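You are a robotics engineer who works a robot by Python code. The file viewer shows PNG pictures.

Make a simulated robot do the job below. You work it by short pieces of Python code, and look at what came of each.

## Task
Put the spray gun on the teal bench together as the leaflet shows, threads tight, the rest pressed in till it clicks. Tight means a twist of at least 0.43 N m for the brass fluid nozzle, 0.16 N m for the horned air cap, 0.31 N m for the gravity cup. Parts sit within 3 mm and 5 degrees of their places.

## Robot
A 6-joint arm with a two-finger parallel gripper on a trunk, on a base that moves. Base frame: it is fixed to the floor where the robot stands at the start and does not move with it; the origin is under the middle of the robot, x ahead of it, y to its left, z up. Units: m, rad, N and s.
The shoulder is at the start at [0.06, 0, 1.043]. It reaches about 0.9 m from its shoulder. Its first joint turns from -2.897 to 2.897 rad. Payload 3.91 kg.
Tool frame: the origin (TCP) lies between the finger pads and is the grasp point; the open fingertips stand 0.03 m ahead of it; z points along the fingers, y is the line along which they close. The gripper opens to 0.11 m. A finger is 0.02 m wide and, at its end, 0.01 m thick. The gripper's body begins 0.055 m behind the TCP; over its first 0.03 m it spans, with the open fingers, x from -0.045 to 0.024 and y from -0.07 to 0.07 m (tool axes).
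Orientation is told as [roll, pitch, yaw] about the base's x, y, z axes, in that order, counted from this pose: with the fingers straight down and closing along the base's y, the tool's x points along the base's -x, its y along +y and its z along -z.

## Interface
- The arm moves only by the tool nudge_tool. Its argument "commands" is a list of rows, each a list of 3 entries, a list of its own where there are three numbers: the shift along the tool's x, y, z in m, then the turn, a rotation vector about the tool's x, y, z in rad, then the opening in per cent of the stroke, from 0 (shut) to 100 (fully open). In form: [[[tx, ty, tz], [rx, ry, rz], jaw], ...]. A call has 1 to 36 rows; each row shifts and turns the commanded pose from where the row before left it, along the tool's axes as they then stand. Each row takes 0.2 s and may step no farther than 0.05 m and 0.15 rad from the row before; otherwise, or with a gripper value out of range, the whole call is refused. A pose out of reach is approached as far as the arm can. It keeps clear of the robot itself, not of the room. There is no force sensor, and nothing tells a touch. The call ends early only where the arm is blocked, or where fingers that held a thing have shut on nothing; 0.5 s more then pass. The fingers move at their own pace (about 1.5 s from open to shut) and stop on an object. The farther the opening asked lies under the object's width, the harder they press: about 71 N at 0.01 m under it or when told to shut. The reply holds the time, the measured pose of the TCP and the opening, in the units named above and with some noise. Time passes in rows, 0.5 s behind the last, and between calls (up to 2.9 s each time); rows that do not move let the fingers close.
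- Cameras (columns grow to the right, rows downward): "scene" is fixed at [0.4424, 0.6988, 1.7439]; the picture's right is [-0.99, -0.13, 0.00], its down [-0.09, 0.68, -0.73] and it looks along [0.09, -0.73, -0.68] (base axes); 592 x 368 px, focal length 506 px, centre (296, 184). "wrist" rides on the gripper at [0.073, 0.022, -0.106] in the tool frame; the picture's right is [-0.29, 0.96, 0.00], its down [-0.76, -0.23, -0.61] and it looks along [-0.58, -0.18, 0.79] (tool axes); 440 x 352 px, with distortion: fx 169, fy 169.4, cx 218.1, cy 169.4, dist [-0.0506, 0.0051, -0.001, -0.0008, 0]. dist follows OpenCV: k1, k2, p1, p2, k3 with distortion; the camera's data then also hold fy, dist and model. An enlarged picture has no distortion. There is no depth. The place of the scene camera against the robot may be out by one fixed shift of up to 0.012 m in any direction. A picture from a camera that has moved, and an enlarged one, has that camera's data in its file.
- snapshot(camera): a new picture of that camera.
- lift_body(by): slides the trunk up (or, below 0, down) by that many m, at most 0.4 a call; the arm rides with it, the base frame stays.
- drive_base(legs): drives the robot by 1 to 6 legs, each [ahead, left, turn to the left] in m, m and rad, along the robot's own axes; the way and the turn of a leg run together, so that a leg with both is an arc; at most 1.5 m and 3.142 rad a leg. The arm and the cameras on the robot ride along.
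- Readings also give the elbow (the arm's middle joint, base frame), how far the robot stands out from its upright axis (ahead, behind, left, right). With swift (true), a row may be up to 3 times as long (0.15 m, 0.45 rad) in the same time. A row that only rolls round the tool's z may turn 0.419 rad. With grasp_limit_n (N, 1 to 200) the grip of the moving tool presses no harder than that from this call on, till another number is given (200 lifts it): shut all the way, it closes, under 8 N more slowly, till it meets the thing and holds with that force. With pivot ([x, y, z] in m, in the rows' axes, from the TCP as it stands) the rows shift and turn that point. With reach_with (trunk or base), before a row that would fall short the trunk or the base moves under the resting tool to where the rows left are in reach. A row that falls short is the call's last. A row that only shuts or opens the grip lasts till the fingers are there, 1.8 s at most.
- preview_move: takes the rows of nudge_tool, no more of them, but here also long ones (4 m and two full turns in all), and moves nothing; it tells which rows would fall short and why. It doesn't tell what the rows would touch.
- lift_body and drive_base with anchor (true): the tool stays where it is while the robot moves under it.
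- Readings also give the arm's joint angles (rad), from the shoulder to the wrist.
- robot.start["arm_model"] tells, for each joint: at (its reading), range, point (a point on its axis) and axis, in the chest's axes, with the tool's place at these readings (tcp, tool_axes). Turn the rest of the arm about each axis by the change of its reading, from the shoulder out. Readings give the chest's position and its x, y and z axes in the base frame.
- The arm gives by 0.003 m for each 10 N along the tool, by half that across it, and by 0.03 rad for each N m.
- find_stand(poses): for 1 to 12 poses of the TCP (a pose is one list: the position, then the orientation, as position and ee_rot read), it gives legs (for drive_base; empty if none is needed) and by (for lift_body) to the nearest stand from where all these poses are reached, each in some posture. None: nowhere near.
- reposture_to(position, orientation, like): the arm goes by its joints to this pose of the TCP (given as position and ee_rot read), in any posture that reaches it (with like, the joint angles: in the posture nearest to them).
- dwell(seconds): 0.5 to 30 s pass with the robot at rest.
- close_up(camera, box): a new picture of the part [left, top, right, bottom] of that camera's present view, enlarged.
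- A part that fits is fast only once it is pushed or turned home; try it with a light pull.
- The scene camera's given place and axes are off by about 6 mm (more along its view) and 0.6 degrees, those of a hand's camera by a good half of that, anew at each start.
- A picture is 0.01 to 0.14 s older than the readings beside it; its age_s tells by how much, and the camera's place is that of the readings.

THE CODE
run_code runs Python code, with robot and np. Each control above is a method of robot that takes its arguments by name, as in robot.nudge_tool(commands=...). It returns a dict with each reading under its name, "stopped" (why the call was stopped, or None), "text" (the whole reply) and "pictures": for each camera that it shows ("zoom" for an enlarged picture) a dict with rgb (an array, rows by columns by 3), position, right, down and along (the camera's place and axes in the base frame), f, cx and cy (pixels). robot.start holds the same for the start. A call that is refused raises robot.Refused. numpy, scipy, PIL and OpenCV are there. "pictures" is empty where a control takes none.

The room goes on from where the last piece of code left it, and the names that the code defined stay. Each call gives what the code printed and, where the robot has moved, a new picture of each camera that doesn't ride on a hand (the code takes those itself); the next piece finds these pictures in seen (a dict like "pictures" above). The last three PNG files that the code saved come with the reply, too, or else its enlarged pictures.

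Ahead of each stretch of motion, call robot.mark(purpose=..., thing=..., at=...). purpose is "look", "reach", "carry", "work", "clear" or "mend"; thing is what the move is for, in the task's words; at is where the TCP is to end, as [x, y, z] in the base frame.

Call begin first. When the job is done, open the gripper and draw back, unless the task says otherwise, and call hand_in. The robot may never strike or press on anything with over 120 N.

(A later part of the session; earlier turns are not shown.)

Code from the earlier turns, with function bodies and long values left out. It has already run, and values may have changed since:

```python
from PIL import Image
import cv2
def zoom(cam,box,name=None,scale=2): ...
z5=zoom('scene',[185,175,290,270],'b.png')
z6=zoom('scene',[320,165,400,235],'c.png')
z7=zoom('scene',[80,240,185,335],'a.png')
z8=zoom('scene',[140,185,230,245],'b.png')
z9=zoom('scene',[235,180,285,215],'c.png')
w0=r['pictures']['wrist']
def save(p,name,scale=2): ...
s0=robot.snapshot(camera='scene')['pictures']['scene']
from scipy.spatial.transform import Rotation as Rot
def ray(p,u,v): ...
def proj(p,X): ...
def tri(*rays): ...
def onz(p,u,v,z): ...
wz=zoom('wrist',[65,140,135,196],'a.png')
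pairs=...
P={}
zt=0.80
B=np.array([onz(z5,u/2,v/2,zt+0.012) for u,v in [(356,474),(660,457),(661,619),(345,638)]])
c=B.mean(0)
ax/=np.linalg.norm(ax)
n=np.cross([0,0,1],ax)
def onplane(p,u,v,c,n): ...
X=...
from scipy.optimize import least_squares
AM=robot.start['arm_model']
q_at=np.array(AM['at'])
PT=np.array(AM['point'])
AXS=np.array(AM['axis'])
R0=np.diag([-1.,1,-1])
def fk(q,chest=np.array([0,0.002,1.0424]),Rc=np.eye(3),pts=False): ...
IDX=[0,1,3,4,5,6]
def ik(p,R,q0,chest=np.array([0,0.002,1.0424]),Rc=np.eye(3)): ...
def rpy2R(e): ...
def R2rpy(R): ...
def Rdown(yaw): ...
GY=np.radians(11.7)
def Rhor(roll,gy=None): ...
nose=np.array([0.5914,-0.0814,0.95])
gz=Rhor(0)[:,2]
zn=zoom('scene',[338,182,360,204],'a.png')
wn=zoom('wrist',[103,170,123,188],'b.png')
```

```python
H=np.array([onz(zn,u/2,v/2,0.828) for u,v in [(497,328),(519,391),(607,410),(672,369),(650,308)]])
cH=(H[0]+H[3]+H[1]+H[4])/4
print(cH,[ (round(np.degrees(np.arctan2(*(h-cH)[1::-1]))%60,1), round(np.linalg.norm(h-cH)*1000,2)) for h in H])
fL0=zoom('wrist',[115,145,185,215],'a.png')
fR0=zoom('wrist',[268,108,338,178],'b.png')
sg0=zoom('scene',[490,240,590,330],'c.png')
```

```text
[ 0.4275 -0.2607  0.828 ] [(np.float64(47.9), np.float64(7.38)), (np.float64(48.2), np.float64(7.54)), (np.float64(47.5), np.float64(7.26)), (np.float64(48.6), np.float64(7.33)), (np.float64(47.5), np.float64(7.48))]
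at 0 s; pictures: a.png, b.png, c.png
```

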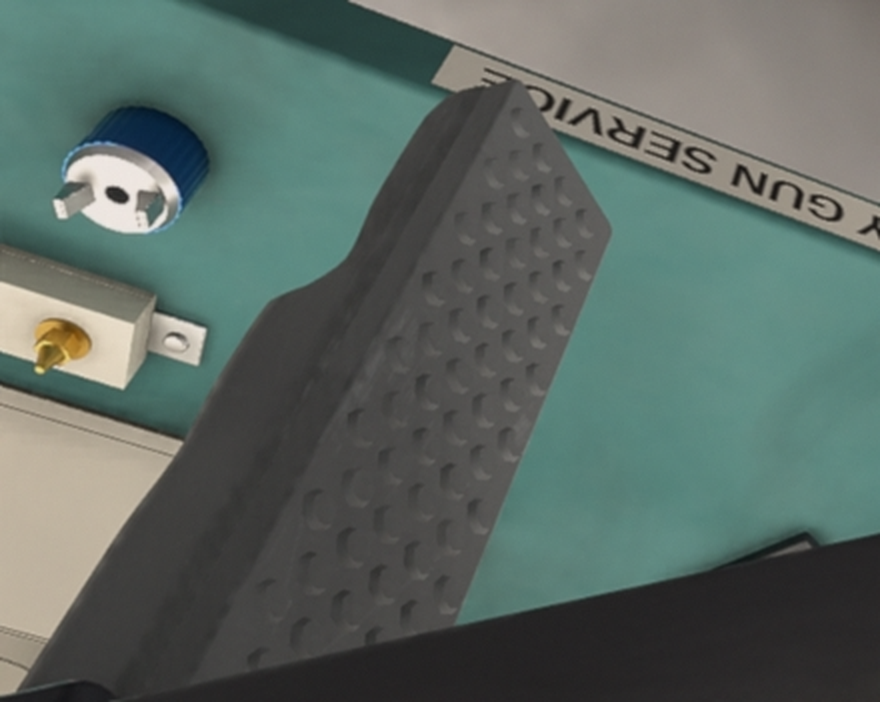

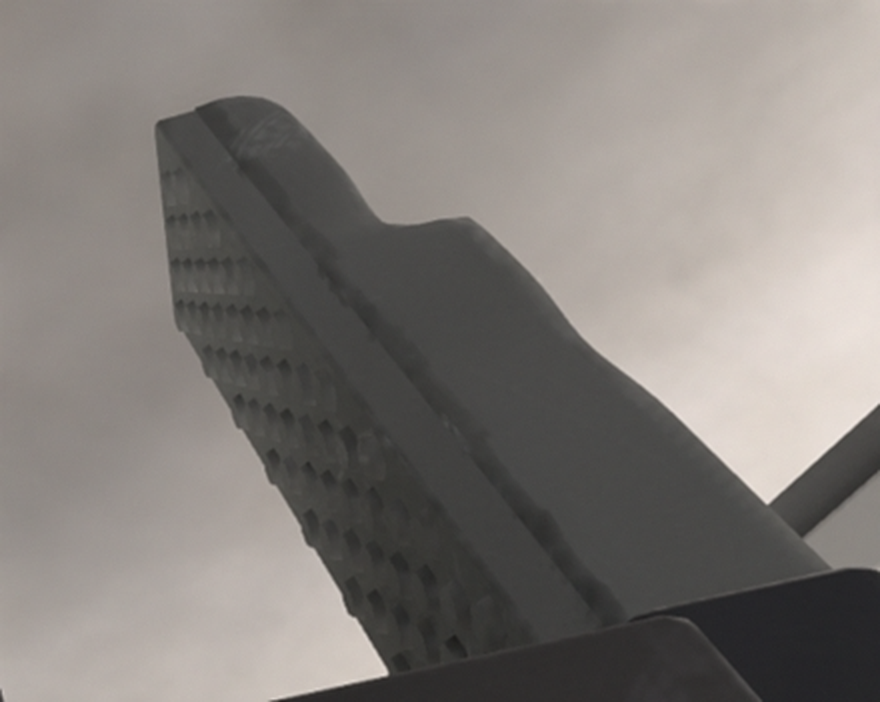

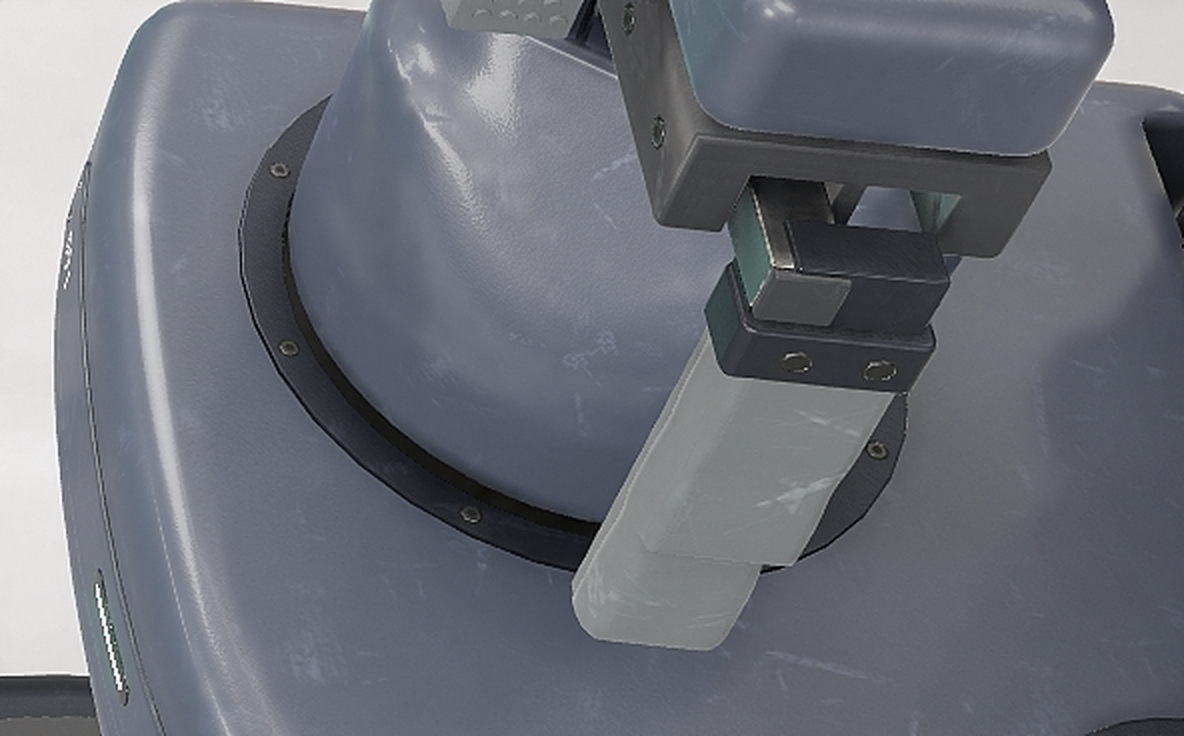

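```python
def camR(p): 
    M=np.stack([p['right'],p['down'],p['along']],1); U,_,Vt=np.linalg.svd(M); return U@Vt
p_s=np.array(robot.start['position']); R_s=rpy2R(robot.start['ee_rot'])
print('mount',R_s.T@(w0['position']-p_s)); print(R_s.T@camR(w0))
for pic,uv,y in [(fL0,(517,80),-0.055),(fL0,(611,231),-0.055),(fR0,(156,122),0.055),(fR0,(176,327),0.055)]:
    o,d=ray(pic,uv[0]/2,uv[1]/2); o=R_s.T@(o-p_s); d=R_s.T@d
    print(o+d*(0.03-o[2])/d[2])
# commanded pose bookkeeping
CMD={'p':p_s.copy(),'R':R_s.copy(),'j':100.}
from scipy.spatial.transform import Slerp
from scipy.interpolate import CubicSpline, PchipInterpolator
def rows_from(poses,p=None,R=None):
    p=CMD['p'] if p is None else p; R=CMD['R'] if R is None else R; rows=[]
    for pp,RR,j in poses:
        rows.append([(R.T@(pp-p)).tolist(),Rot.from_matrix(R.T@RR).as_rotvec().tolist(),float(j)]); p,R=pp,RR
    return rows
def path(wps,dl=0.035,da=0.13,start=None,ease=True,nmin=2):
    # wps: list of (p,R,jaw); smooth path through them
    st=start or (CMD['p'],CMD['R'],CMD['j'])
    W=[st]+[(np.array(a,float),b,c) for a,b,c in wps]
    s=[0]
    for a,b in zip(W[:-1],W[1:]):
        s.append(s[-1]+max(np.linalg.norm(b[0]-a[0])/dl,Rot.from_matrix(a[1].T@b[1]).magnitude()/da,0.3))
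    s=np.array(s); fp=PchipInterpolator(s,np.array([w[0] for w in W])); fr=Slerp(s,Rot.from_matrix(np.array([w[1] for w in W])))
    n=max(nmin,int(np.ceil(s[-1]+(2 if ease and s[-1]>2 else 0))))
    w=np.ones(n)
    if ease and n>=5: w[0]=0.4;w[1]=0.8;w[-2]=0.65;w[-1]=0.3
    t=np.minimum(np.cumsum(w)/w.sum()*s[-1],s[-1])
    return [(fp(x),fr(x).as_matrix(),np.interp(x,s,[w_[2] for w_ in W])) for x in t]
LOG=[]
def run(poses,verbose=True,**kw):
    r=None
    for i in range(0,len(poses),36):
        ch=poses[i:i+36]
        r=robot.nudge_tool(commands=rows_from(ch),**kw)
        CMD['p'],CMD['R'],CMD['j']=np.array(ch[-1][0]),ch[-1][1],ch[-1][2]
        LOG.append((dict(CMD),{k:v for k,v in r.items() if k!='pictures'}))
        if r['stopped']: print('STOPPED',r['text']); break
    if verbose: report(r)
    return r
def report(r):
    p=np.array(r['position']);R=rpy2R(r['ee_rot'])
    print('t',r['t'],'pos',p,'gap',r['finger_gap'],'err(tool) mm',CMD['R'].T@(p-CMD['p'])*1000,'rot',Rot.from_matrix(CMD['R'].T@R).as_rotvec(),'q',r['joint angles'])
YN=np.radians(48)
pl=path([([0.36,-0.02,1.10],Rdown(np.radians(25)),70)])
print(len(pl)); print(robot.preview_move(commands=rows_from(pl))['text'])
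```

```text
mount [ 0.075   0.0224 -0.1051]
[[-0.2895 -0.7609 -0.5808]
 [ 0.9572 -0.2284 -0.178 ]
 [ 0.0028 -0.6074  0.7944]]
[ 0.0115 -0.0573  0.03  ]
[-0.0073 -0.0571  0.03  ]
[0.0126 0.0526 0.03  ]
[-0.0074  0.0526  0.03  ]
12
every row is in reach
at 0 s; pictures: scene
```

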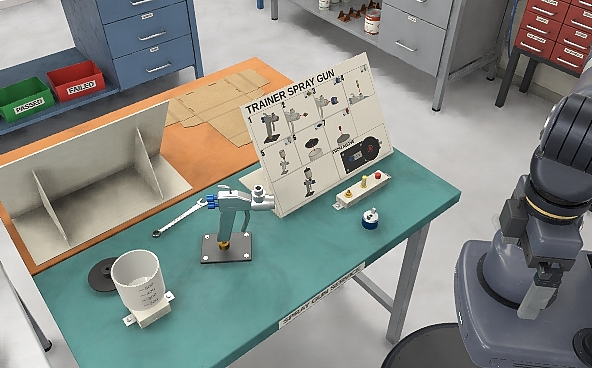

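```python
robot.mark(purpose='reach',thing='brass fluid nozzle',at=[0.4277,-0.26,0.851])
pl=path([([0.33,0.06,1.15],Rdown(np.radians(15)),75),([0.41,-0.18,1.02],Rdown(np.radians(38)),45)],dl=0.04)
r1=run(pl)
w1=robot.snapshot(camera='wrist')['pictures']['wrist']
def zat(cam,X,half,name=None,base=None,scale=2):
    base=base or (robot.snapshot(camera='wrist')['pictures']['wrist'] if cam=='wrist' else s0)
    u,v=proj(base,X)[0]; W,Hh=(440,352) if cam=='wrist' else (592,368)
    hx=half*W/Hh
    u=np.clip(u,hx,W-hx); v=np.clip(v,half,Hh-half)
    return zoom(cam,[int(round(u-hx)),int(round(v-half)),int(round(u+hx)),int(round(v+half))],name,scale)
def mount(w,r):
    R=rpy2R(r['ee_rot']); return R.T@(w['position']-np.array(r['position'])),Rot.from_matrix(R.T@camR(w)).as_rotvec()
print(mount(w0,robot.start),mount(w1,r1))
save(w1,'a.png')
w1a=zat('wrist',P['filt_top']-[0,0,0.02],45,'b.png',w1)
w1b=zat('wrist',P['cap_hole'],30,'c.png',w1)
w1c=zat('wrist',P['noz_tip'],30,None,w1)
```

```text
t 3.7 pos [ 0.4093 -0.1828  1.0215] gap 0.0511 err(tool) mm [ 2.2755 -1.7755 -1.5   ] rot [-0.004   0.004  -0.0018] q [0.48, 0.367, 0.0, 1.637, -0.002, 1.143, -1.145]
(array([ 0.075 ,  0.0224, -0.1051]), array([-0.447 , -0.6075,  1.7884])) (array([ 0.0723,  0.0228, -0.1026]), array([-0.4518, -0.6073,  1.7907]))
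at 4 s; pictures: scene, a.png, b.png, c.png
```

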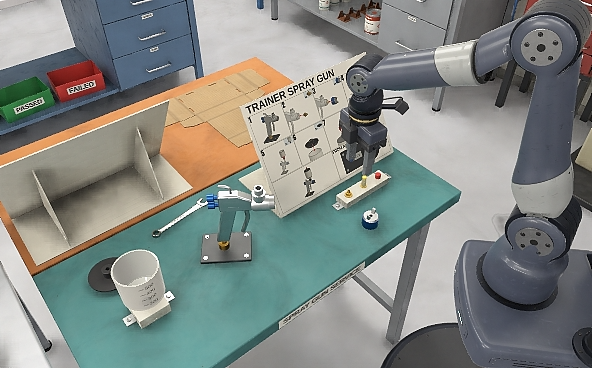

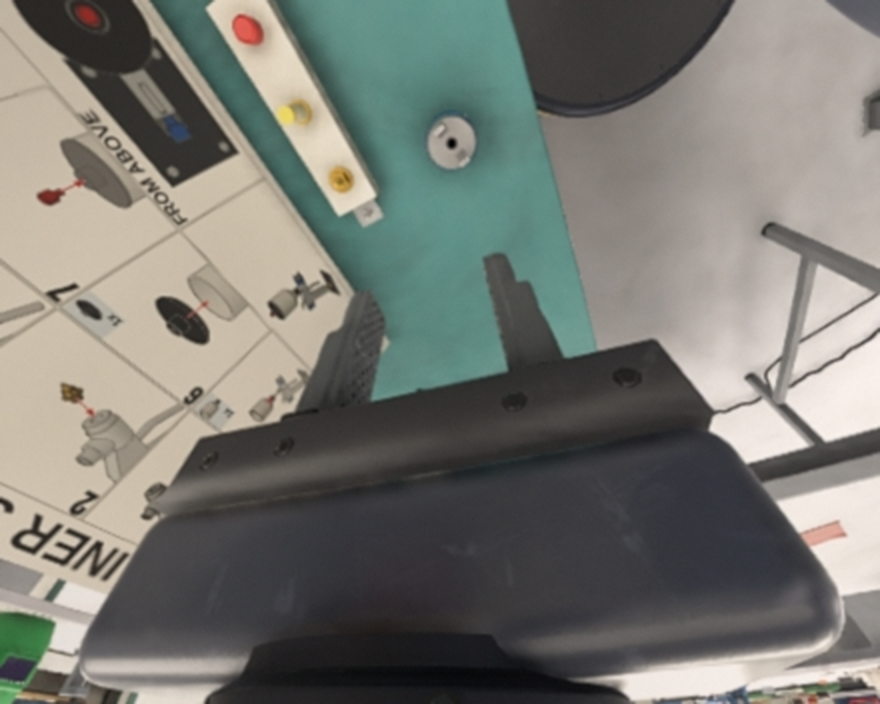

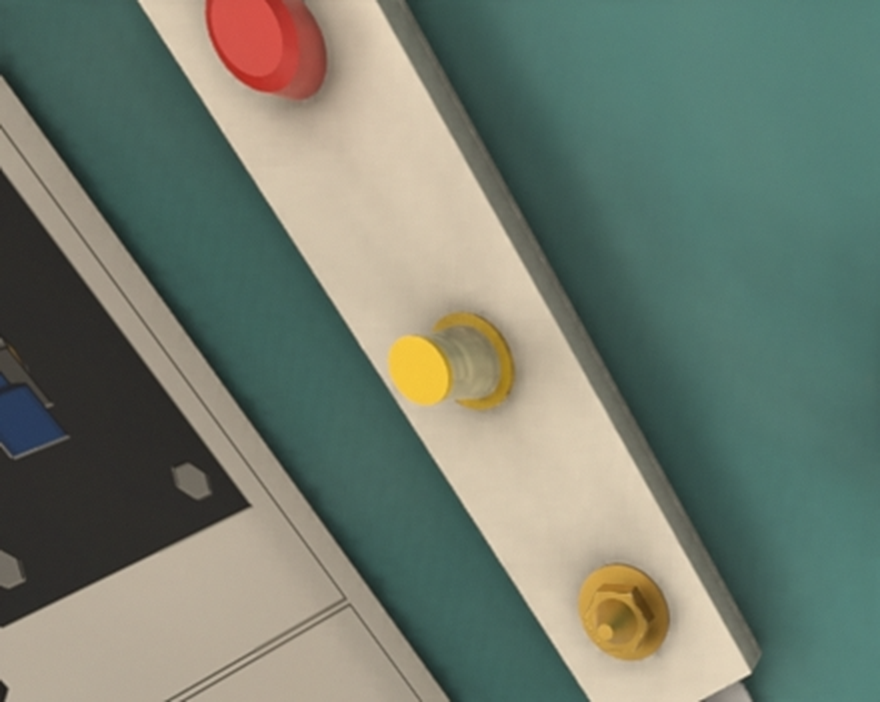

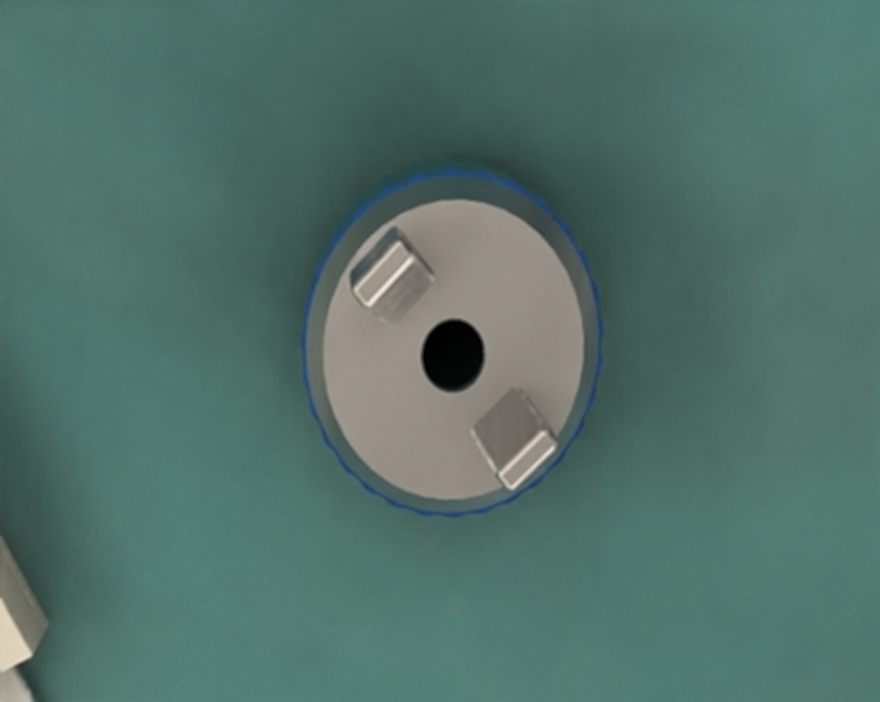

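```python
for i in range(4):
    r=robot.snapshot(camera='wrist'); w=r['pictures']['wrist']; print(r.keys(),w['position'],w['right'],w['along'],w['age_s'])
print(w1['position'],w1['right'])
print(r1['text'])
def fkr(r): return fk(r['joint angles'],np.array(r['chest position']),np.array(r['chest axes']).T)
for r,w in((robot.start,w0),(r1,w1)):
    p,R=fkr(r); print('fk',p,R2rpy(R),'mount by fk',R.T@(w['position']-p),Rot.from_matrix(R.T@camR(w)).as_rotvec())
print('mount by cmd',CMD['R'].T@(w1['position']-CMD['p']),Rot.from_matrix(CMD['R'].T@camR(w1)).as_rotvec())
print(tri(ray(w1a,605/2,632/2),ray(wn,365/2,431/2)))
print(tri(ray(w1a,419/2,370/2),ray(wz,378/2,486/2)))
print(tri(ray(w1b,453/2,355/2),ray(wz,669/2,307/2)))
print(robot.preview_move(commands=[[[0,0,0],[0,0,0],45]]))
f1=zoom('wrist',[165,115,270,185],'a.png')
```

```text
dict_keys(['stopped', 'text', 'taken', 'pictures']) [ 0.3389 -0.2096  1.1245] [-0.3614  0.9324  0.0039] [ 0.563   0.2216 -0.7962] 0.038
dict_keys(['stopped', 'text', 'taken', 'pictures']) [ 0.3389 -0.2096  1.1245] [-0.3614  0.9324  0.0039] [ 0.563   0.2216 -0.7962] 0.038
dict_keys(['stopped', 'text', 'taken', 'pictures']) [ 0.3389 -0.2096  1.1245] [-0.3614  0.9324  0.0039] [ 0.563   0.2216 -0.7962] 0.038
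dict_keys(['stopped', 'text', 'taken', 'pictures']) [ 0.3389 -0.2096  1.1245] [-0.3614  0.9324  0.0039] [ 0.563   0.2216 -0.7962] 0.038
[ 0.3389 -0.2096  1.1245] [-0.3614  0.9324  0.0039]
t: 3.7
position: [0.4093, -0.1828, 1.0215]
ee_rot: [0.004, 0.004, 0.665]
finger_gap: 0.0511
joint angles: [0.48, 0.367, 0.0, 1.637, -0.002, 1.143, -1.145]
elbow: [0.1496, -0.0467, 1.392]
joints allow a turn about the tool's z of: [4.014, -1.745]
trunk travel left (down, up): [-0.483, 0.107]
robot x, y, heading: [-0.0051, -0.002, -0.001]
stands out: [0.464, 0.296, 0.296, 0.296]
chest position: [0.0006, -0.0002, 1.0425]
chest axes: [[1.0, 0.0, -0.0005], [0.0, 1.0, 0.0], [0.0005, 0.0, 1.0]]
fk [0.2018 0.2632 1.231 ] [ 0.0005 -0.0003  0.0001] mount by fk [ 0.0743  0.0221 -0.1047] [-0.4477 -0.6079  1.7895]
fk [ 0.4099 -0.1833  1.0195] [0.0051 0.0039 0.666 ] mount by fk [ 0.0725  0.0237 -0.1046] [-0.4507 -0.6085  1.7912]
mount by cmd [ 0.0743  0.0204 -0.1045] [-0.4513 -0.6004  1.791 ]
(array([ 0.4275, -0.2603,  0.8377]), [np.float64(0.0003579499556227072), np.float64(0.00035794995562259173)])
(array([ 0.3898, -0.2999,  0.851 ]), [np.float64(0.00046863402506325534), np.float64(0.00046863402506323106)])
(array([ 0.3676, -0.1842,  0.8276]), [np.float64(7.470437184241906e-05), np.float64(7.4704371842593e-05)])
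{'stopped': None, 'text': 'every row is in reach', 'every row is in reach': '', 'pictures': {}}
at 4 s; pictures: scene, a.png
```

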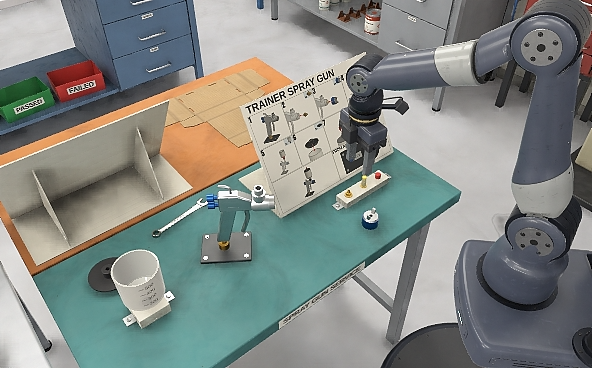

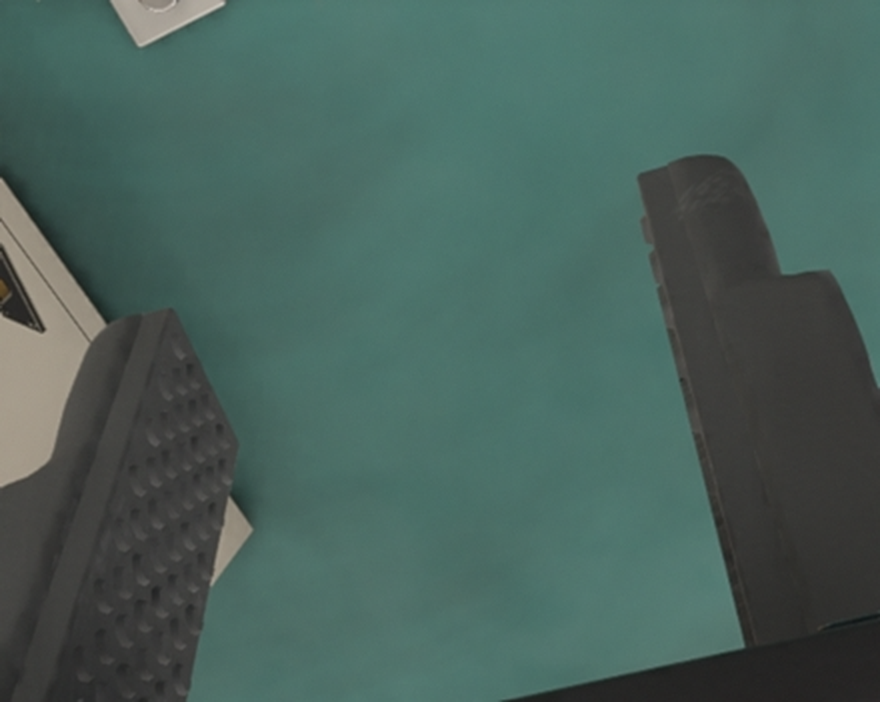

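```python
M_p0=np.array([0.0733,0.0222,-0.1055])
a_=np.radians(16.9); t_=np.radians(37.45)
al=np.array([-np.sin(t_)*np.cos(a_),-np.sin(t_)*np.sin(a_),np.cos(t_)]); ri=np.array([-np.sin(a_),np.cos(a_),0]); M_R0=np.stack([ri,np.cross(al,ri),al],1)
print(M_R0,Rot.from_matrix(M_R0).as_rotvec())
def withpose(pic,p,R):
    d=dict(pic); d['position']=np.array(p); d['right'],d['down'],d['along']=R[:,0],R[:,1],R[:,2]; return d
def finger_res(mp,mR,hw,g0,g1,zt=0.03):
    res=[]
    for pic,uv,X in [(fL0,(517,80),(hw,-g0/2,zt)),(fL0,(611,231),(-hw,-g0/2,zt)),(fR0,(156,122),(hw,g0/2,zt)),(fR0,(176,327),(-hw,g0/2,zt)),
                 (f1,(173,309),(hw,-g1/2,zt)),(f1,(239,449),(-hw,-g1/2,zt)),(f1,(638,176),(hw,g1/2,zt))]:
        res+=list((proj(withpose(pic,mp,mR),X)[0]-np.array(uv)/2)/1.0)
    return res
def f(x):
    mp=M_p0+x[:3]; mR=Rot.from_rotvec(x[3:6]).as_matrix()@M_R0
    return np.r_[finger_res(mp,mR,x[6],x[7],x[8]),x[:3]/0.002,x[3:6]/0.004,(x[6]-0.01)/0.001,(x[7]-0.110)/0.001,(x[8]-0.0505)/0.001]
s=least_squares(f,np.r_[np.zeros(6),0.01,0.11,0.05],x_scale=0.001); print(s.x*1000,s.fun)
print(np.sqrt(np.diag(np.linalg.inv(s.jac.T@s.jac)))*1000)
M_p=M_p0+s.x[:3]; M_R=Rot.from_rotvec(s.x[3:6]).as_matrix()@M_R0
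def toolcam(pic): return withpose(pic,M_p,M_R)
for pic,uv,y in [(fL0,(456,624),-.055),(fL0,(190,680),-.055),(fR0,(535,640),.055),(fR0,(390,672),.055),(f1,(187,700),-.0255)]:
    o,d=ray(toolcam(pic),uv[0]/2,uv[1]/2); print(o+d*(y-o[1])/d[1])
```

```text
[[-0.2907 -0.7596 -0.5818]
 [ 0.9568 -0.2308 -0.1768]
 [ 0.     -0.6081  0.7939]] [-0.4499 -0.6069  1.7903]
[ -0.505    2.033    0.6176  -1.6669   0.0789   1.6135   9.7258 109.6496
  51.6386] [-0.4786 -0.9272  0.6848  1.6772  0.2015  1.6807  0.1125 -1.2329 -0.4641
 -0.9882  0.2618 -0.6854 -0.2299  0.1608 -0.2525  1.0165  0.3088 -0.4167
  0.0197  0.4034 -0.2742 -0.3504  1.1386]
[0.7285 0.5928 0.9947 3.1422 3.7639 2.0098 0.1091 0.7674 0.4229]
[-0.0099 -0.055  -0.02  ]
[ 0.0095 -0.055  -0.0398]
[ 0.0093  0.055  -0.0394]
[-0.0097  0.055  -0.0198]
[-0.0089 -0.0255 -0.0122]
at 4 s; pictures: none, as the robot has not moved
```

```python
pl=path([([0.4265,-0.250,0.94],Rdown(YN),32),([0.427,-0.2575,0.88],Rdown(YN),30)],dl=0.03)
r2=run(pl)
def snapw(): return robot.snapshot(camera='wrist')['pictures']['wrist']
def tool_from_cam(w):
    R=camR(w)@M_R0.T; return w['position']-R@M_p0,R
def est(r,w):
    a=[(np.array(r['position']),rpy2R(r['ee_rot'])),fkr(r),tool_from_cam(w)]
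    for nm,(p,R) in zip(('read','fk','cam'),a): print('  ',nm,(p-CMD['p'])*1000,Rot.from_matrix(CMD['R'].T@R).as_rotvec())
    return np.mean([x[0] for x in a],0),Rot.from_matrix(np.array([x[1] for x in a])).mean().as_matrix()
def wcam(pic,T): return withpose(pic,T[0]+T[1]@M_p,T[1]@M_R)
w2=snapw(); T2=est(r2,w2)
w2a=zoom('wrist',[175,95,255,159],'a.png')
save(w2,'b.png')
s2=zat('scene',P['noz_tip']+[0,0,0.01],28,'c.png')
```

```text
t 5.8 pos [ 0.4268 -0.2581  0.8798] gap 0.0348 err(tool) mm [ 0.5797 -0.2528  0.2   ] rot [0.001  0.005  0.0008] q [0.613, 0.728, 0.0, 1.581, -0.007, 0.833, -1.445]
   read [-0.2 -0.6 -0.2] [0.001  0.005  0.0008]
   fk [-0.4276 -2.2535  0.5137] [-0.0009  0.0049  0.0009]
   cam [-0.1885 -1.2493  0.3967] [-0.0001  0.0069 -0.001 ]
at 6 s; pictures: scene, a.png, b.png, c.png
```

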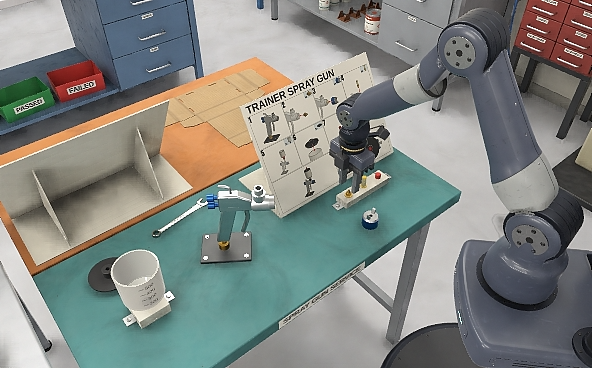

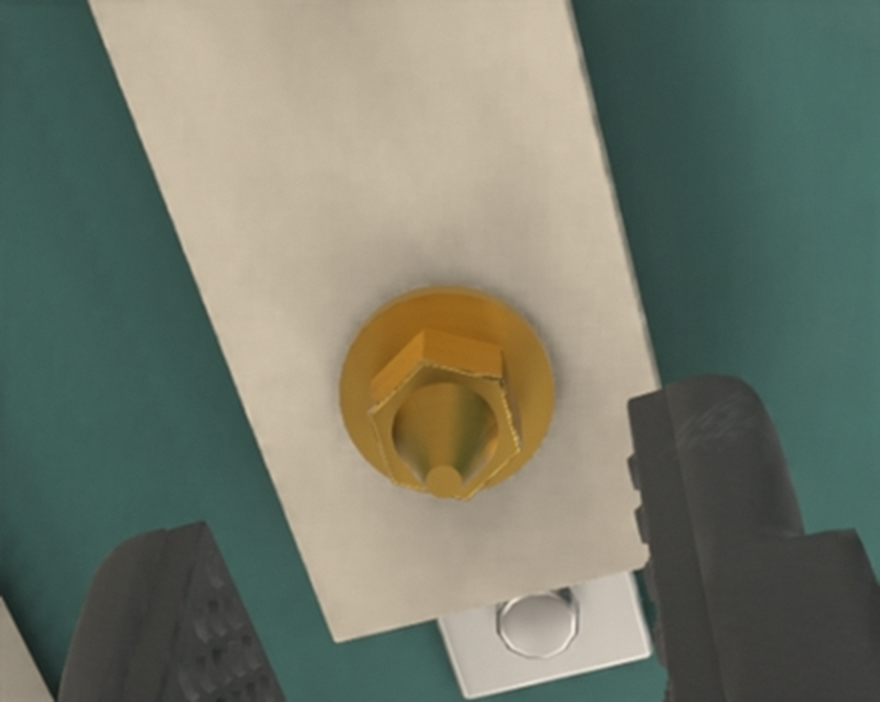

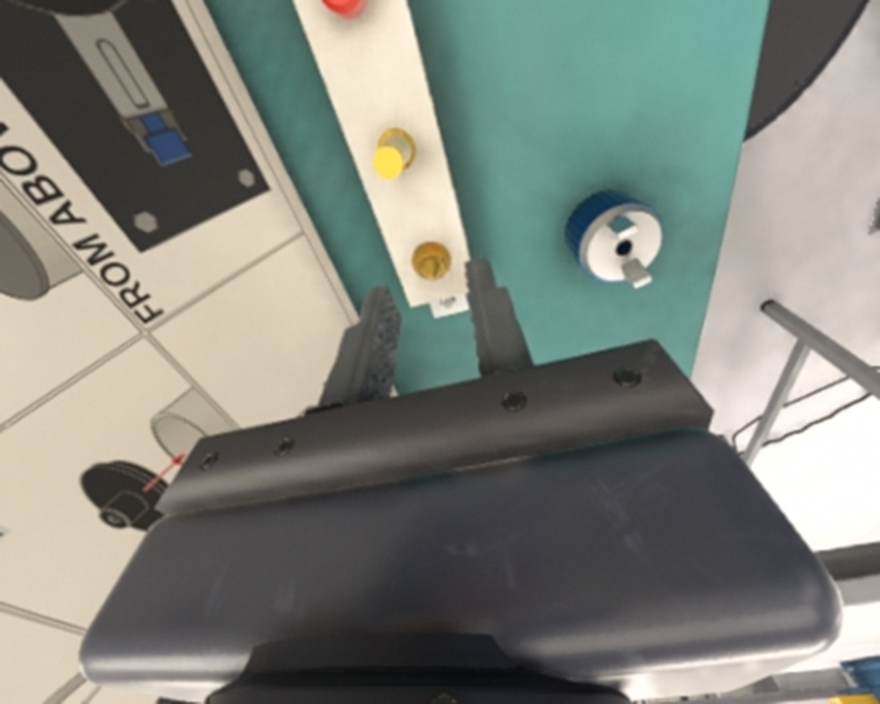

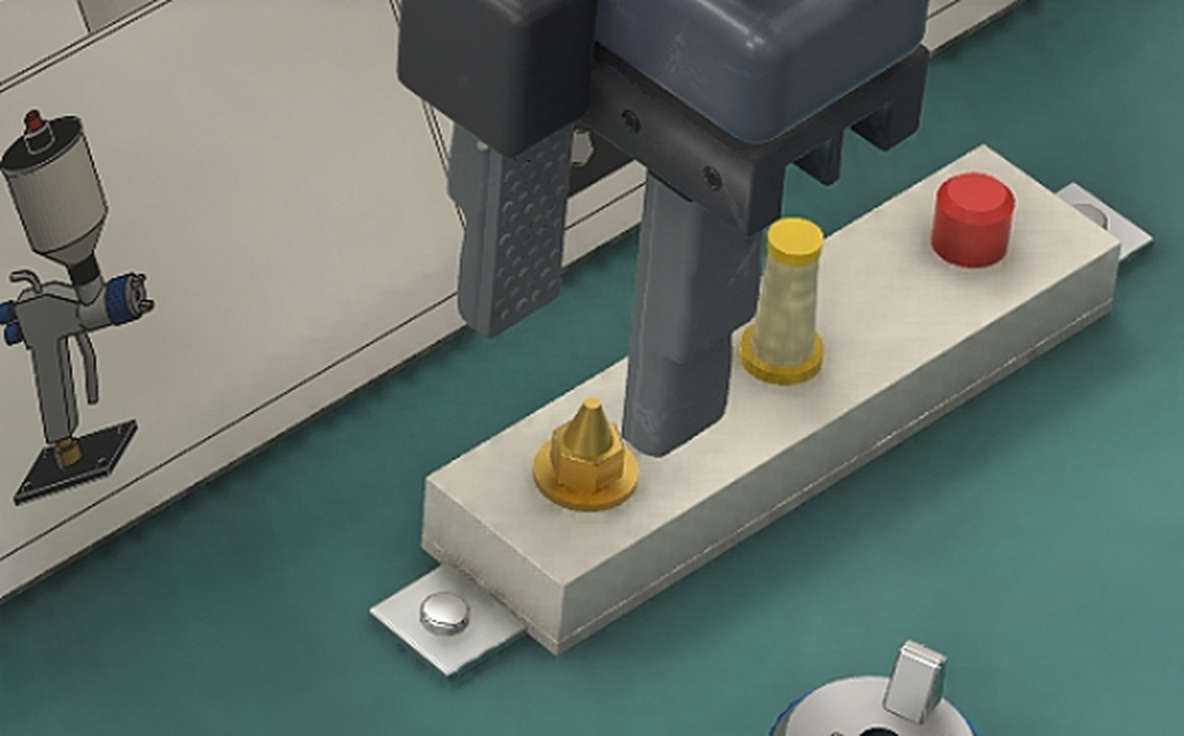

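```python
def scene_shift(pic,pts):
    # pts: list of (uv in x2 px, world X): lateral shift of the camera that makes rays pass through X
    sh=[]
    for uv,X in pts:
        o,d=ray(pic,uv[0]/2,uv[1]/2); v=X-o; sh.append(v-d*(v@d))
    return np.array(sh)
def tw(T,x): return T[0]+T[1]@np.array(x)
def wt(T,X): return T[1].T@(np.array(X)-T[0])
for uv in [(205,522),(628,401)]:
    o,d=ray(toolcam(w2a),uv[0]/2,uv[1]/2); print('finger corner',o+d*(0.03-o[2])/d[2])
sh=scene_shift(s2,[((489,338),tw(T2,[-0.0097,-0.0174,0.03])),((560,294),tw(T2,[0.0097,-0.0174,0.03]))]); print(sh*1000)
o,d=ray(s2,592/2,404/2)
X,e=tri((o+sh.mean(0),d),ray(wcam(w2a,T2),443/2,481/2)); print(X,e,wt(T2,X)*1000)
o,d=ray(s2,426/2,478/2)
X,e=tri((o+sh.mean(0),d),ray(wcam(w2a,T2),335/2,642/2)); print('rack corner',X,e,wt(T2,X)*1000)
# hex top corners in tool frame at several depths
for zz in (0.050,0.052,0.054):
    Hh=[]
    for uv in [(426,362),(501,378),(522,449),(466,500),(392,483),(369,414)]:
        o,d=ray(toolcam(w2a),uv[0]/2,uv[1]/2); Hh.append(o+d*(zz-o[2])/d[2])
    Hh=np.array(Hh);cc=Hh.mean(0); print(zz,cc*1000,np.linalg.norm(Hh-cc,axis=1).mean()*1000,np.mean([(np.degrees(np.arctan2(h[1],h[0]))+30)%60-30 for h in Hh-cc]))
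T0=(np.array([0.2016,0.263,1.2305]),rpy2R([0,0,0]))
print(tri(ray(wcam(w2a,T2),443/2,481/2),ray(wcam(wn,T0),365/2,431/2)))
```

```text
finger corner [ 0.0096 -0.018   0.03  ]
finger corner [0.0098 0.018  0.03  ]
[[-2.8627  0.1002 -0.1287]
 [-2.6941  0.1395 -0.1325]]
[ 0.4252 -0.2602  0.8382] [np.float64(0.0004163844130801579), np.float64(0.00041638441308025203)] [ 1.7479  0.2675 42.0922]
rack corner [ 0.4565 -0.2556  0.8182] [np.float64(0.0002812874324740664), np.float64(0.00028128743247398964)] [-22.6827 -19.9011  61.9159]
0.05 [ 2.3603  0.3343 50.    ] 7.191186490498336 1.5168422368575243
0.052 [ 1.4508  0.0257 52.    ] 7.284046475209852 1.5168422368575196
0.054 [ 0.5412 -0.2829 54.    ] 7.3769064599213765 1.5168422368574983
(array([ 0.4285, -0.259 ,  0.8339]), [np.float64(0.0009480929635105374), np.float64(0.000948092963510491)])
at 6 s; pictures: none, as the robot has not moved
```

```python
def rel(d=(0,0,0),rv=(0,0,0),j=None,base=None):
    p,R,jj=base or (CMD['p'],CMD['R'],CMD['j'])
    return (p+R@np.array(d,float),R@Rot.from_rotvec(rv).as_matrix(),jj if j is None else j)
r3=run(path([rel([0.0014,0.0001,0.028],[0,-0.003,np.radians(1.2)],20)],dl=0.01))
w3=snapw(); T3=est(r3,w3)
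w3a=zoom('wrist',[180,120,250,176],'a.png')
s3=zat('scene',P['noz_tip'],18,'b.png')
def overlay(pic,cam,pts,name,scale=2,col=(255,0,255)):
    im=np.array(Image.fromarray(pic['rgb']).resize((pic['rgb'].shape[1]*scale,pic['rgb'].shape[0]*scale),Image.LANCZOS))
    for u,v in proj(cam,np.array(pts))*scale:
        if abs(u)<5000 and abs(v)<5000: cv2.circle(im,(int(round(u-.5)),int(round(v-.5))),1,col,-1)
    Image.fromarray(im).save(name)
def circ(c,r,R=np.eye(3),n=36):
    a=np.linspace(0,2*np.pi,n,endpoint=False); return np.array(c)+r*(np.outer(np.cos(a),R[:,0])+np.outer(np.sin(a),R[:,1]))
overlay(w3a,toolcam(w3a),np.r_[circ([0,0,0.0315],0.0105),circ([0,0,0.024],0.0075,n=6),[[0,0,0.014]]],'a.png')
```

```text
t 7.9 pos [ 0.4257 -0.2593  0.8526] gap 0.0223 err(tool) mm [ 0.7985 -0.3552 -0.6024] rot [0.001  0.005  0.0018] q [0.616, 0.785, 0.0, 1.592, -0.003, 0.763, -1.431]
   read [-0.2889 -0.8265  0.6   ] [0.001  0.005  0.0018]
   fk [-0.3633 -1.4039  0.5364] [ 0.0007  0.0047 -0.0005]
   cam [ 0.7249 -1.6396  0.6806] [ 0.0027  0.0054 -0.002 ]
at 8 s; pictures: scene, b.png, a.png
```

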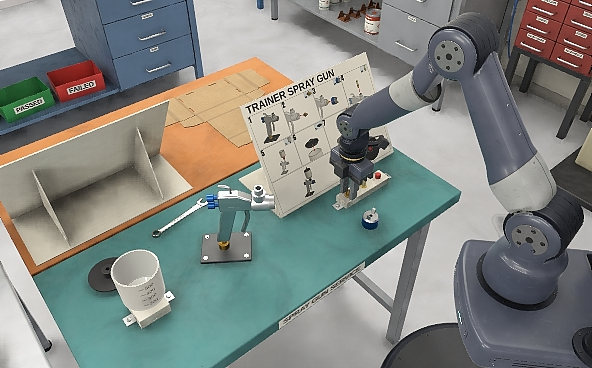

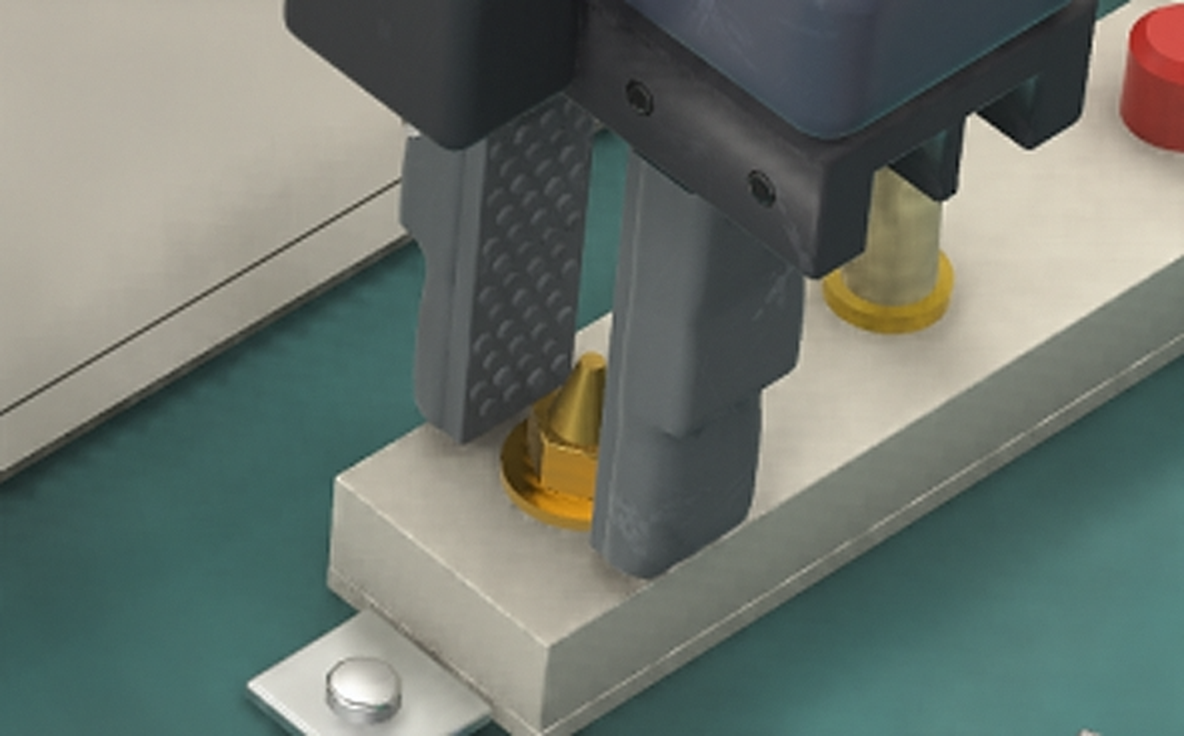

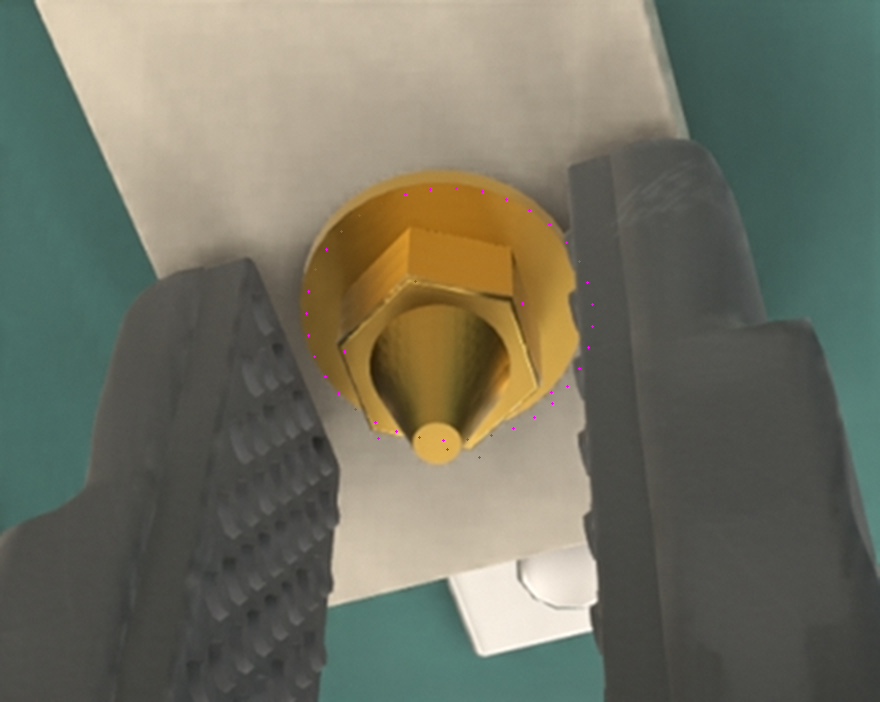

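```python
sh=scene_shift(s3,[((464,444),tw(T3,[-0.0097,-0.0122,0.03]))]); print(sh*1000)
o,d=ray(s3,593/2,358/2)
X,e=tri((o+sh.mean(0),d),ray(wcam(w3a,T3),437/2,443/2)); print(X,e,wt(T3,X)*1000)
a=rel([0.0001,-0.0004,0.0008]); 
r4=run([a,(a[0],a[1],0)])
w4=snapw(); T4=est(r4,w4)
w4a=zoom('wrist',[180,120,250,176],'a.png')
if 0.009<r4['finger_gap']<0.0145:
    robot.mark(purpose='carry',thing='brass fluid nozzle',at=(nose-0.04*gz).tolist())
    r5=run(path([rel([0,0,-0.03])],dl=0.01))
    w5=snapw(); T5=est(r5,w5)
    w5a=zoom('wrist',[180,120,250,176],'b.png')
    s5=zat('scene',P['noz_tip']+[0,0,0.005],18,'c.png')
```

```text
[[-1.3084 -0.8293  0.8618]]
[ 0.4259 -0.261   0.8395] [np.float64(0.0004341854109801566), np.float64(0.00043418541098011855)] [ 1.0004 -0.7305 13.1122]
t 8.6 pos [ 0.4257 -0.2604  0.8535] gap 0.0114 err(tool) mm [ 1.4976 -0.7081 -2.3048] rot [0.001  0.005  0.0018] q [0.618, 0.787, 0.0, 1.588, -0.003, 0.764, -1.433]
   read [-0.5137 -1.5816  2.3003] [0.001  0.005  0.0018]
   fk [-0.0378 -2.5348  1.3276] [ 0.0017  0.0045 -0.0005]
   cam [-0.2074 -0.7877  1.9415] [0.0013 0.0042 0.0009]
t 10.0 pos [ 0.4247 -0.2603  0.882 ] gap 0.0114 err(tool) mm [ 2.0238  0.0902 -0.8065] rot [0.001  0.005  0.0018] q [0.618, 0.724, 0.0, 1.58, -0.003, 0.836, -1.433]
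   read [-1.4527 -1.4153  0.8004] [0.001  0.005  0.0018]
   fk [-0.0374 -2.4802  1.3323] [ 0.0008  0.0048 -0.0003]
   cam [-0.1875 -1.9733  2.2065] [ 0.0017  0.0048 -0.0025]
at 10 s; pictures: scene, a.png, b.png, c.png
```

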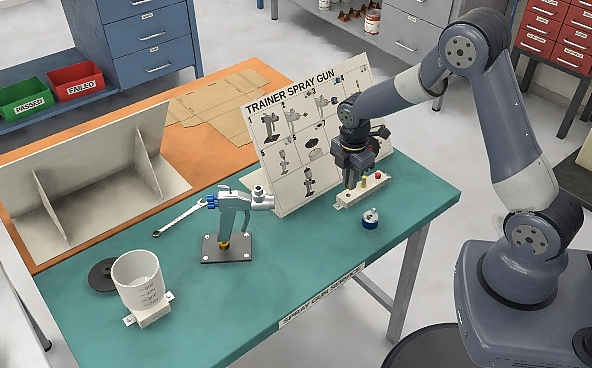

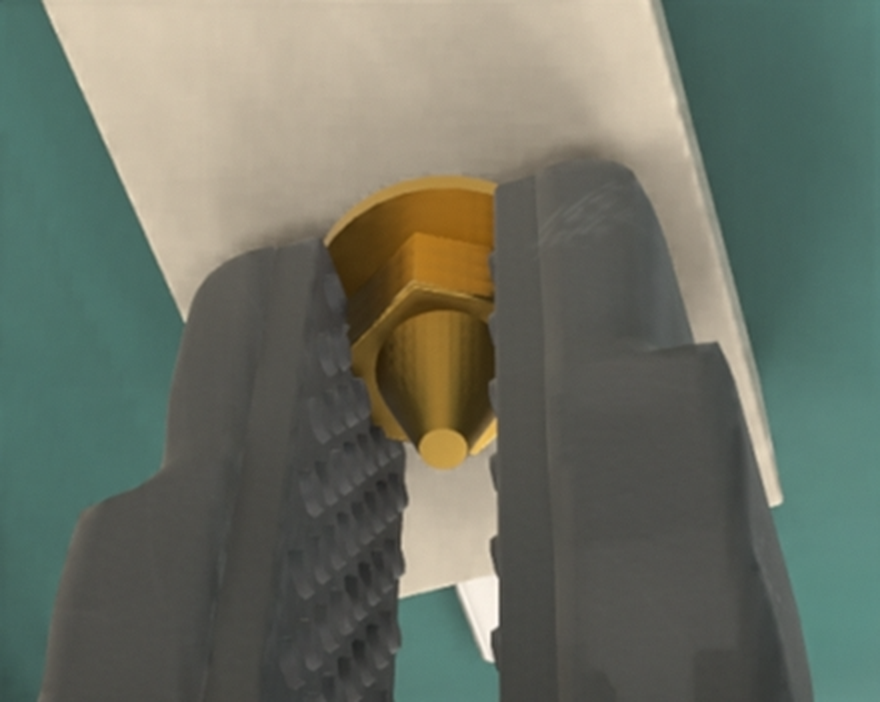

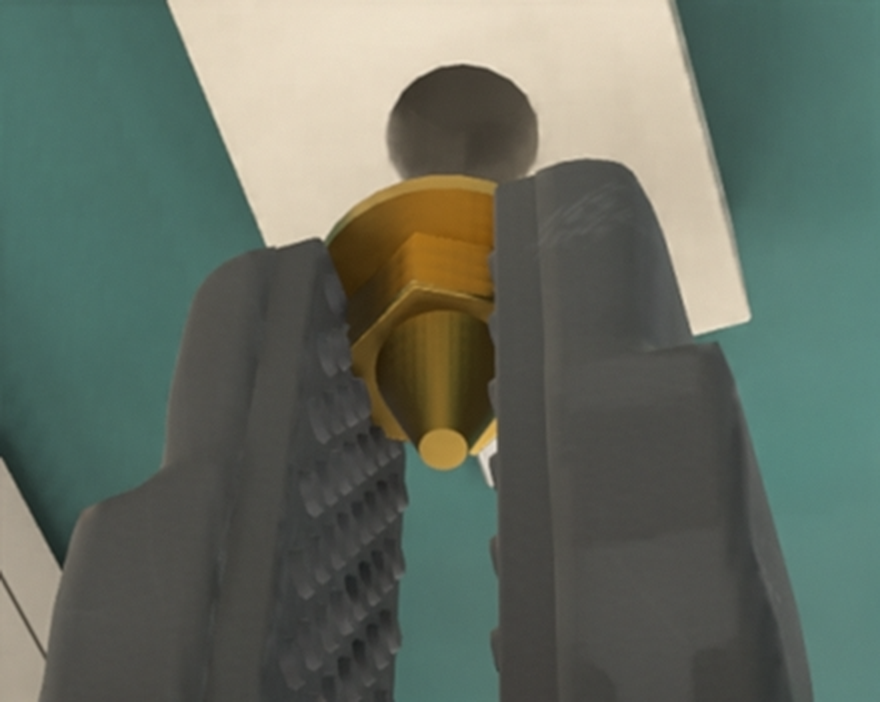

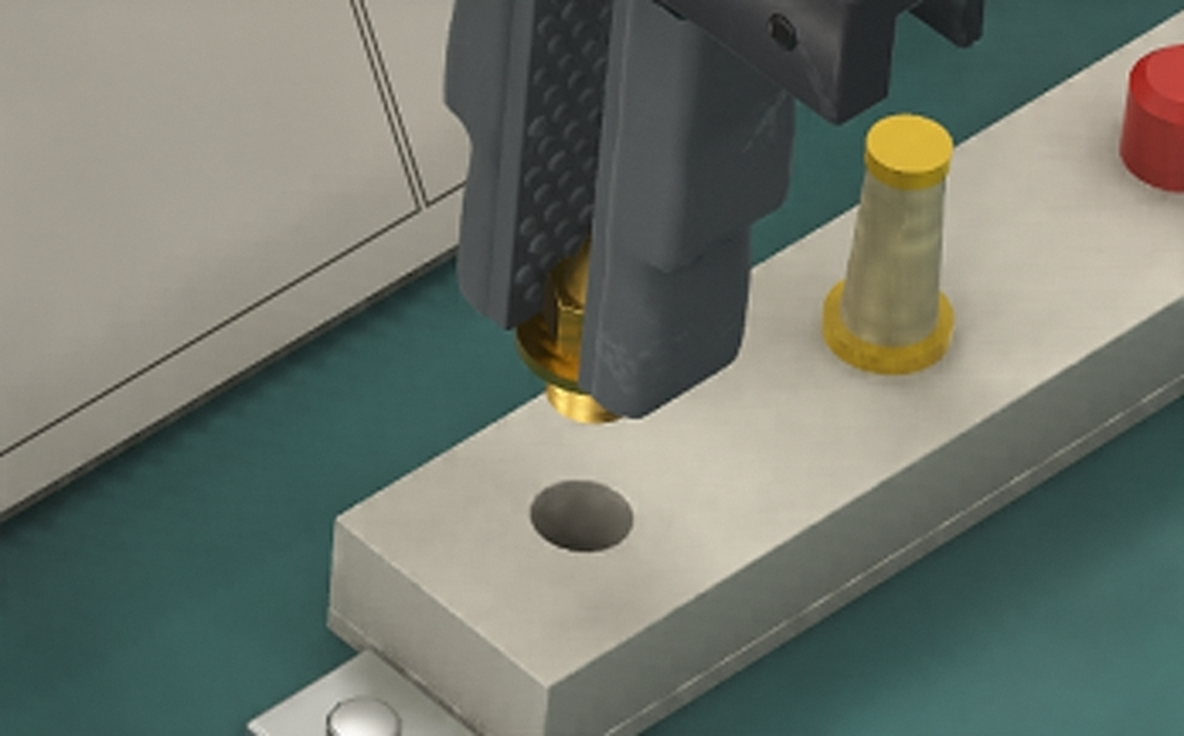

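```python
CH=np.array([0.0,0.001,1.0424]); RC=np.eye(3)
def qtrack(poses,q0,show=True):
    Q=[];q=np.array(q0)
    for p,R,j in poses:
        qn,e=ik(p,R,q,CH,RC); 
        cam=p+R@M_p; wr=p-0.205*R[:,2]
        if show: print(np.round(p,3),np.round(qn[IDX],2),'dq',round(np.abs(qn-q).max(),2),'e',round(e,4),'cam',np.round(cam,2),'wr',np.round(wr,2))
        q=qn;Q.append(q)
    return np.array(Q)
def ease_t(n):
    w=np.ones(n); w[0]=0.35;w[1]=0.75;w[-2]=0.65;w[-1]=0.3
    return np.cumsum(w)/w.sum()
def jpath(qs,ts,n,Tend,j0=None,j1=None,start=None):
    # joint-space spline -> poses, blended to exact start/end
    st=start or (CMD['p'],CMD['R'],CMD['j'])
    j0=st[2] if j0 is None else j0; j1=j0 if j1 is None else j1
    f=CubicSpline(ts,np.array(qs),bc_type='natural'); out=[]
    pa,Ra=fk(qs[0],CH,RC); pb,Rb=fk(qs[-1],CH,RC)
    da=st[0]-pa; db=Tend[0]-pb; ra=Rot.from_matrix(Ra.T@st[1]).as_rotvec(); rb=Rot.from_matrix(Rb.T@Tend[1]).as_rotvec()
    tt=np.linspace(0,1,200); PP=[fk(f(t),CH,RC) for t in tt]
    ds=[max(np.linalg.norm(b[0]-a[0])/0.04,Rot.from_matrix(a[1].T@b[1]).magnitude()/0.135,np.abs(f(t1)-f(t0)).max()/0.22) for a,b,t0,t1 in zip(PP[:-1],PP[1:],tt[:-1],tt[1:])]
    S=np.r_[0,np.cumsum(ds)]
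    n=n or int(np.ceil(S[-1]+2))
    for u in ease_t(n):
        t=np.interp(u*S[-1],S,tt)
        p,R=fk(f(t),CH,RC); out.append((p+da*(1-t)+db*t,R@Rot.from_rotvec(ra*(1-t)+rb*t).as_matrix(),j0+(j1-j0)*t))
    return out
qa=np.array(r5['joint angles'])
ROLL0=-2.95
Tpre=(nose+np.array([-0.002,0,0])-0.066*gz,Rhor(ROLL0))
qb,e=ik(Tpre[0],Tpre[1],[0.5,0.9,0,2,2.4,1.4,-2.8],CH); print(qb,e)
qm=(qa+qb)/2; qm[0]=0.60; qm[1]=0.66; qm[3]=1.86; qm[5]=0.62
pl=jpath([qa,qm,qb],[0,0.5,1],None,Tpre)
Q=qtrack(pl,qa)
print(robot.preview_move(commands=rows_from(pl))['text'])
```

```text
[ 0.4776  0.9213  0.      2.0555  2.4532  1.443  -2.8463] 9.371538185779576e-12
[ 0.431 -0.252  0.881] [ 0.62  0.72  1.59  0.06  0.81 -1.47] dq 0.07 e 0.0 cam [ 0.36 -0.29  0.98] wr [ 0.42 -0.26  1.09]
[ 0.44  -0.237  0.883] [ 0.62  0.71  1.63  0.19  0.76 -1.55] dq 0.13 e 0.0 cam [ 0.36 -0.28  0.98] wr [ 0.42 -0.25  1.09]
[ 0.453 -0.22   0.887] [ 0.62  0.69  1.67  0.38  0.7  -1.66] dq 0.19 e 0.0 cam [ 0.36 -0.26  0.97] wr [ 0.4  -0.25  1.08]
[ 0.465 -0.205  0.892] [ 0.62  0.67  1.72  0.59  0.64 -1.78] dq 0.21 e 0.0 cam [ 0.36 -0.25  0.96] wr [ 0.39 -0.24  1.08]
[ 0.473 -0.19   0.896] [ 0.62  0.65  1.77  0.8   0.6  -1.9 ] dq 0.22 e 0.0 cam [ 0.36 -0.23  0.95] wr [ 0.38 -0.23  1.08]
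[ 0.478 -0.173  0.898] [ 0.61  0.65  1.82  1.02  0.59 -2.02] dq 0.21 e 0.0 cam [ 0.36 -0.21  0.94] wr [ 0.37 -0.22  1.07]
[ 0.483 -0.152  0.898] [ 0.6   0.66  1.86  1.23  0.62 -2.15] dq 0.21 e 0.0 cam [ 0.36 -0.19  0.93] wr [ 0.37 -0.21  1.06]
[ 0.488 -0.129  0.899] [ 0.59  0.68  1.9   1.43  0.69 -2.26] dq 0.2 e 0.0 cam [ 0.37 -0.16  0.92] wr [ 0.36 -0.2   1.04]
[ 0.495 -0.109  0.903] [ 0.57  0.71  1.93  1.6   0.78 -2.36] dq 0.17 e 0.0 cam [ 0.37 -0.14  0.91] wr [ 0.36 -0.19  1.03]
[ 0.503 -0.093  0.909] [ 0.56  0.74  1.95  1.76  0.88 -2.45] dq 0.16 e 0.0 cam [ 0.38 -0.12  0.91] wr [ 0.35 -0.18  1.01]
[ 0.511 -0.082  0.917] [ 0.54  0.78  1.98  1.91  0.99 -2.53] dq 0.15 e 0.0 cam [ 0.38 -0.11  0.9 ] wr [ 0.35 -0.17  1.  ]
[ 0.518 -0.078  0.926] [ 0.52  0.81  2.    2.05  1.1  -2.62] dq 0.14 e 0.0 cam [ 0.39 -0.09  0.89] wr [ 0.34 -0.16  0.99]
[ 0.523 -0.079  0.935] [ 0.51  0.85  2.02  2.19  1.22 -2.7 ] dq 0.14 e 0.0 cam [ 0.4  -0.08  0.89] wr [ 0.34 -0.15  0.97]
[ 0.525 -0.085  0.943] [ 0.49  0.89  2.04  2.33  1.33 -2.78] dq 0.14 e 0.0 cam [ 0.41 -0.08  0.89] wr [ 0.33 -0.14  0.96]
[ 0.525 -0.091  0.948] [ 0.48  0.91  2.05  2.41  1.41 -2.82] dq 0.09 e 0.0 cam [ 0.41 -0.08  0.88] wr [ 0.33 -0.14  0.95]
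[ 0.525 -0.095  0.95 ] [ 0.48  0.92  2.06  2.45  1.44 -2.85] dq 0.04 e 0.0 cam [ 0.41 -0.08  0.88] wr [ 0.32 -0.14  0.95]
every row is in reach
at 10 s; pictures: scene
```

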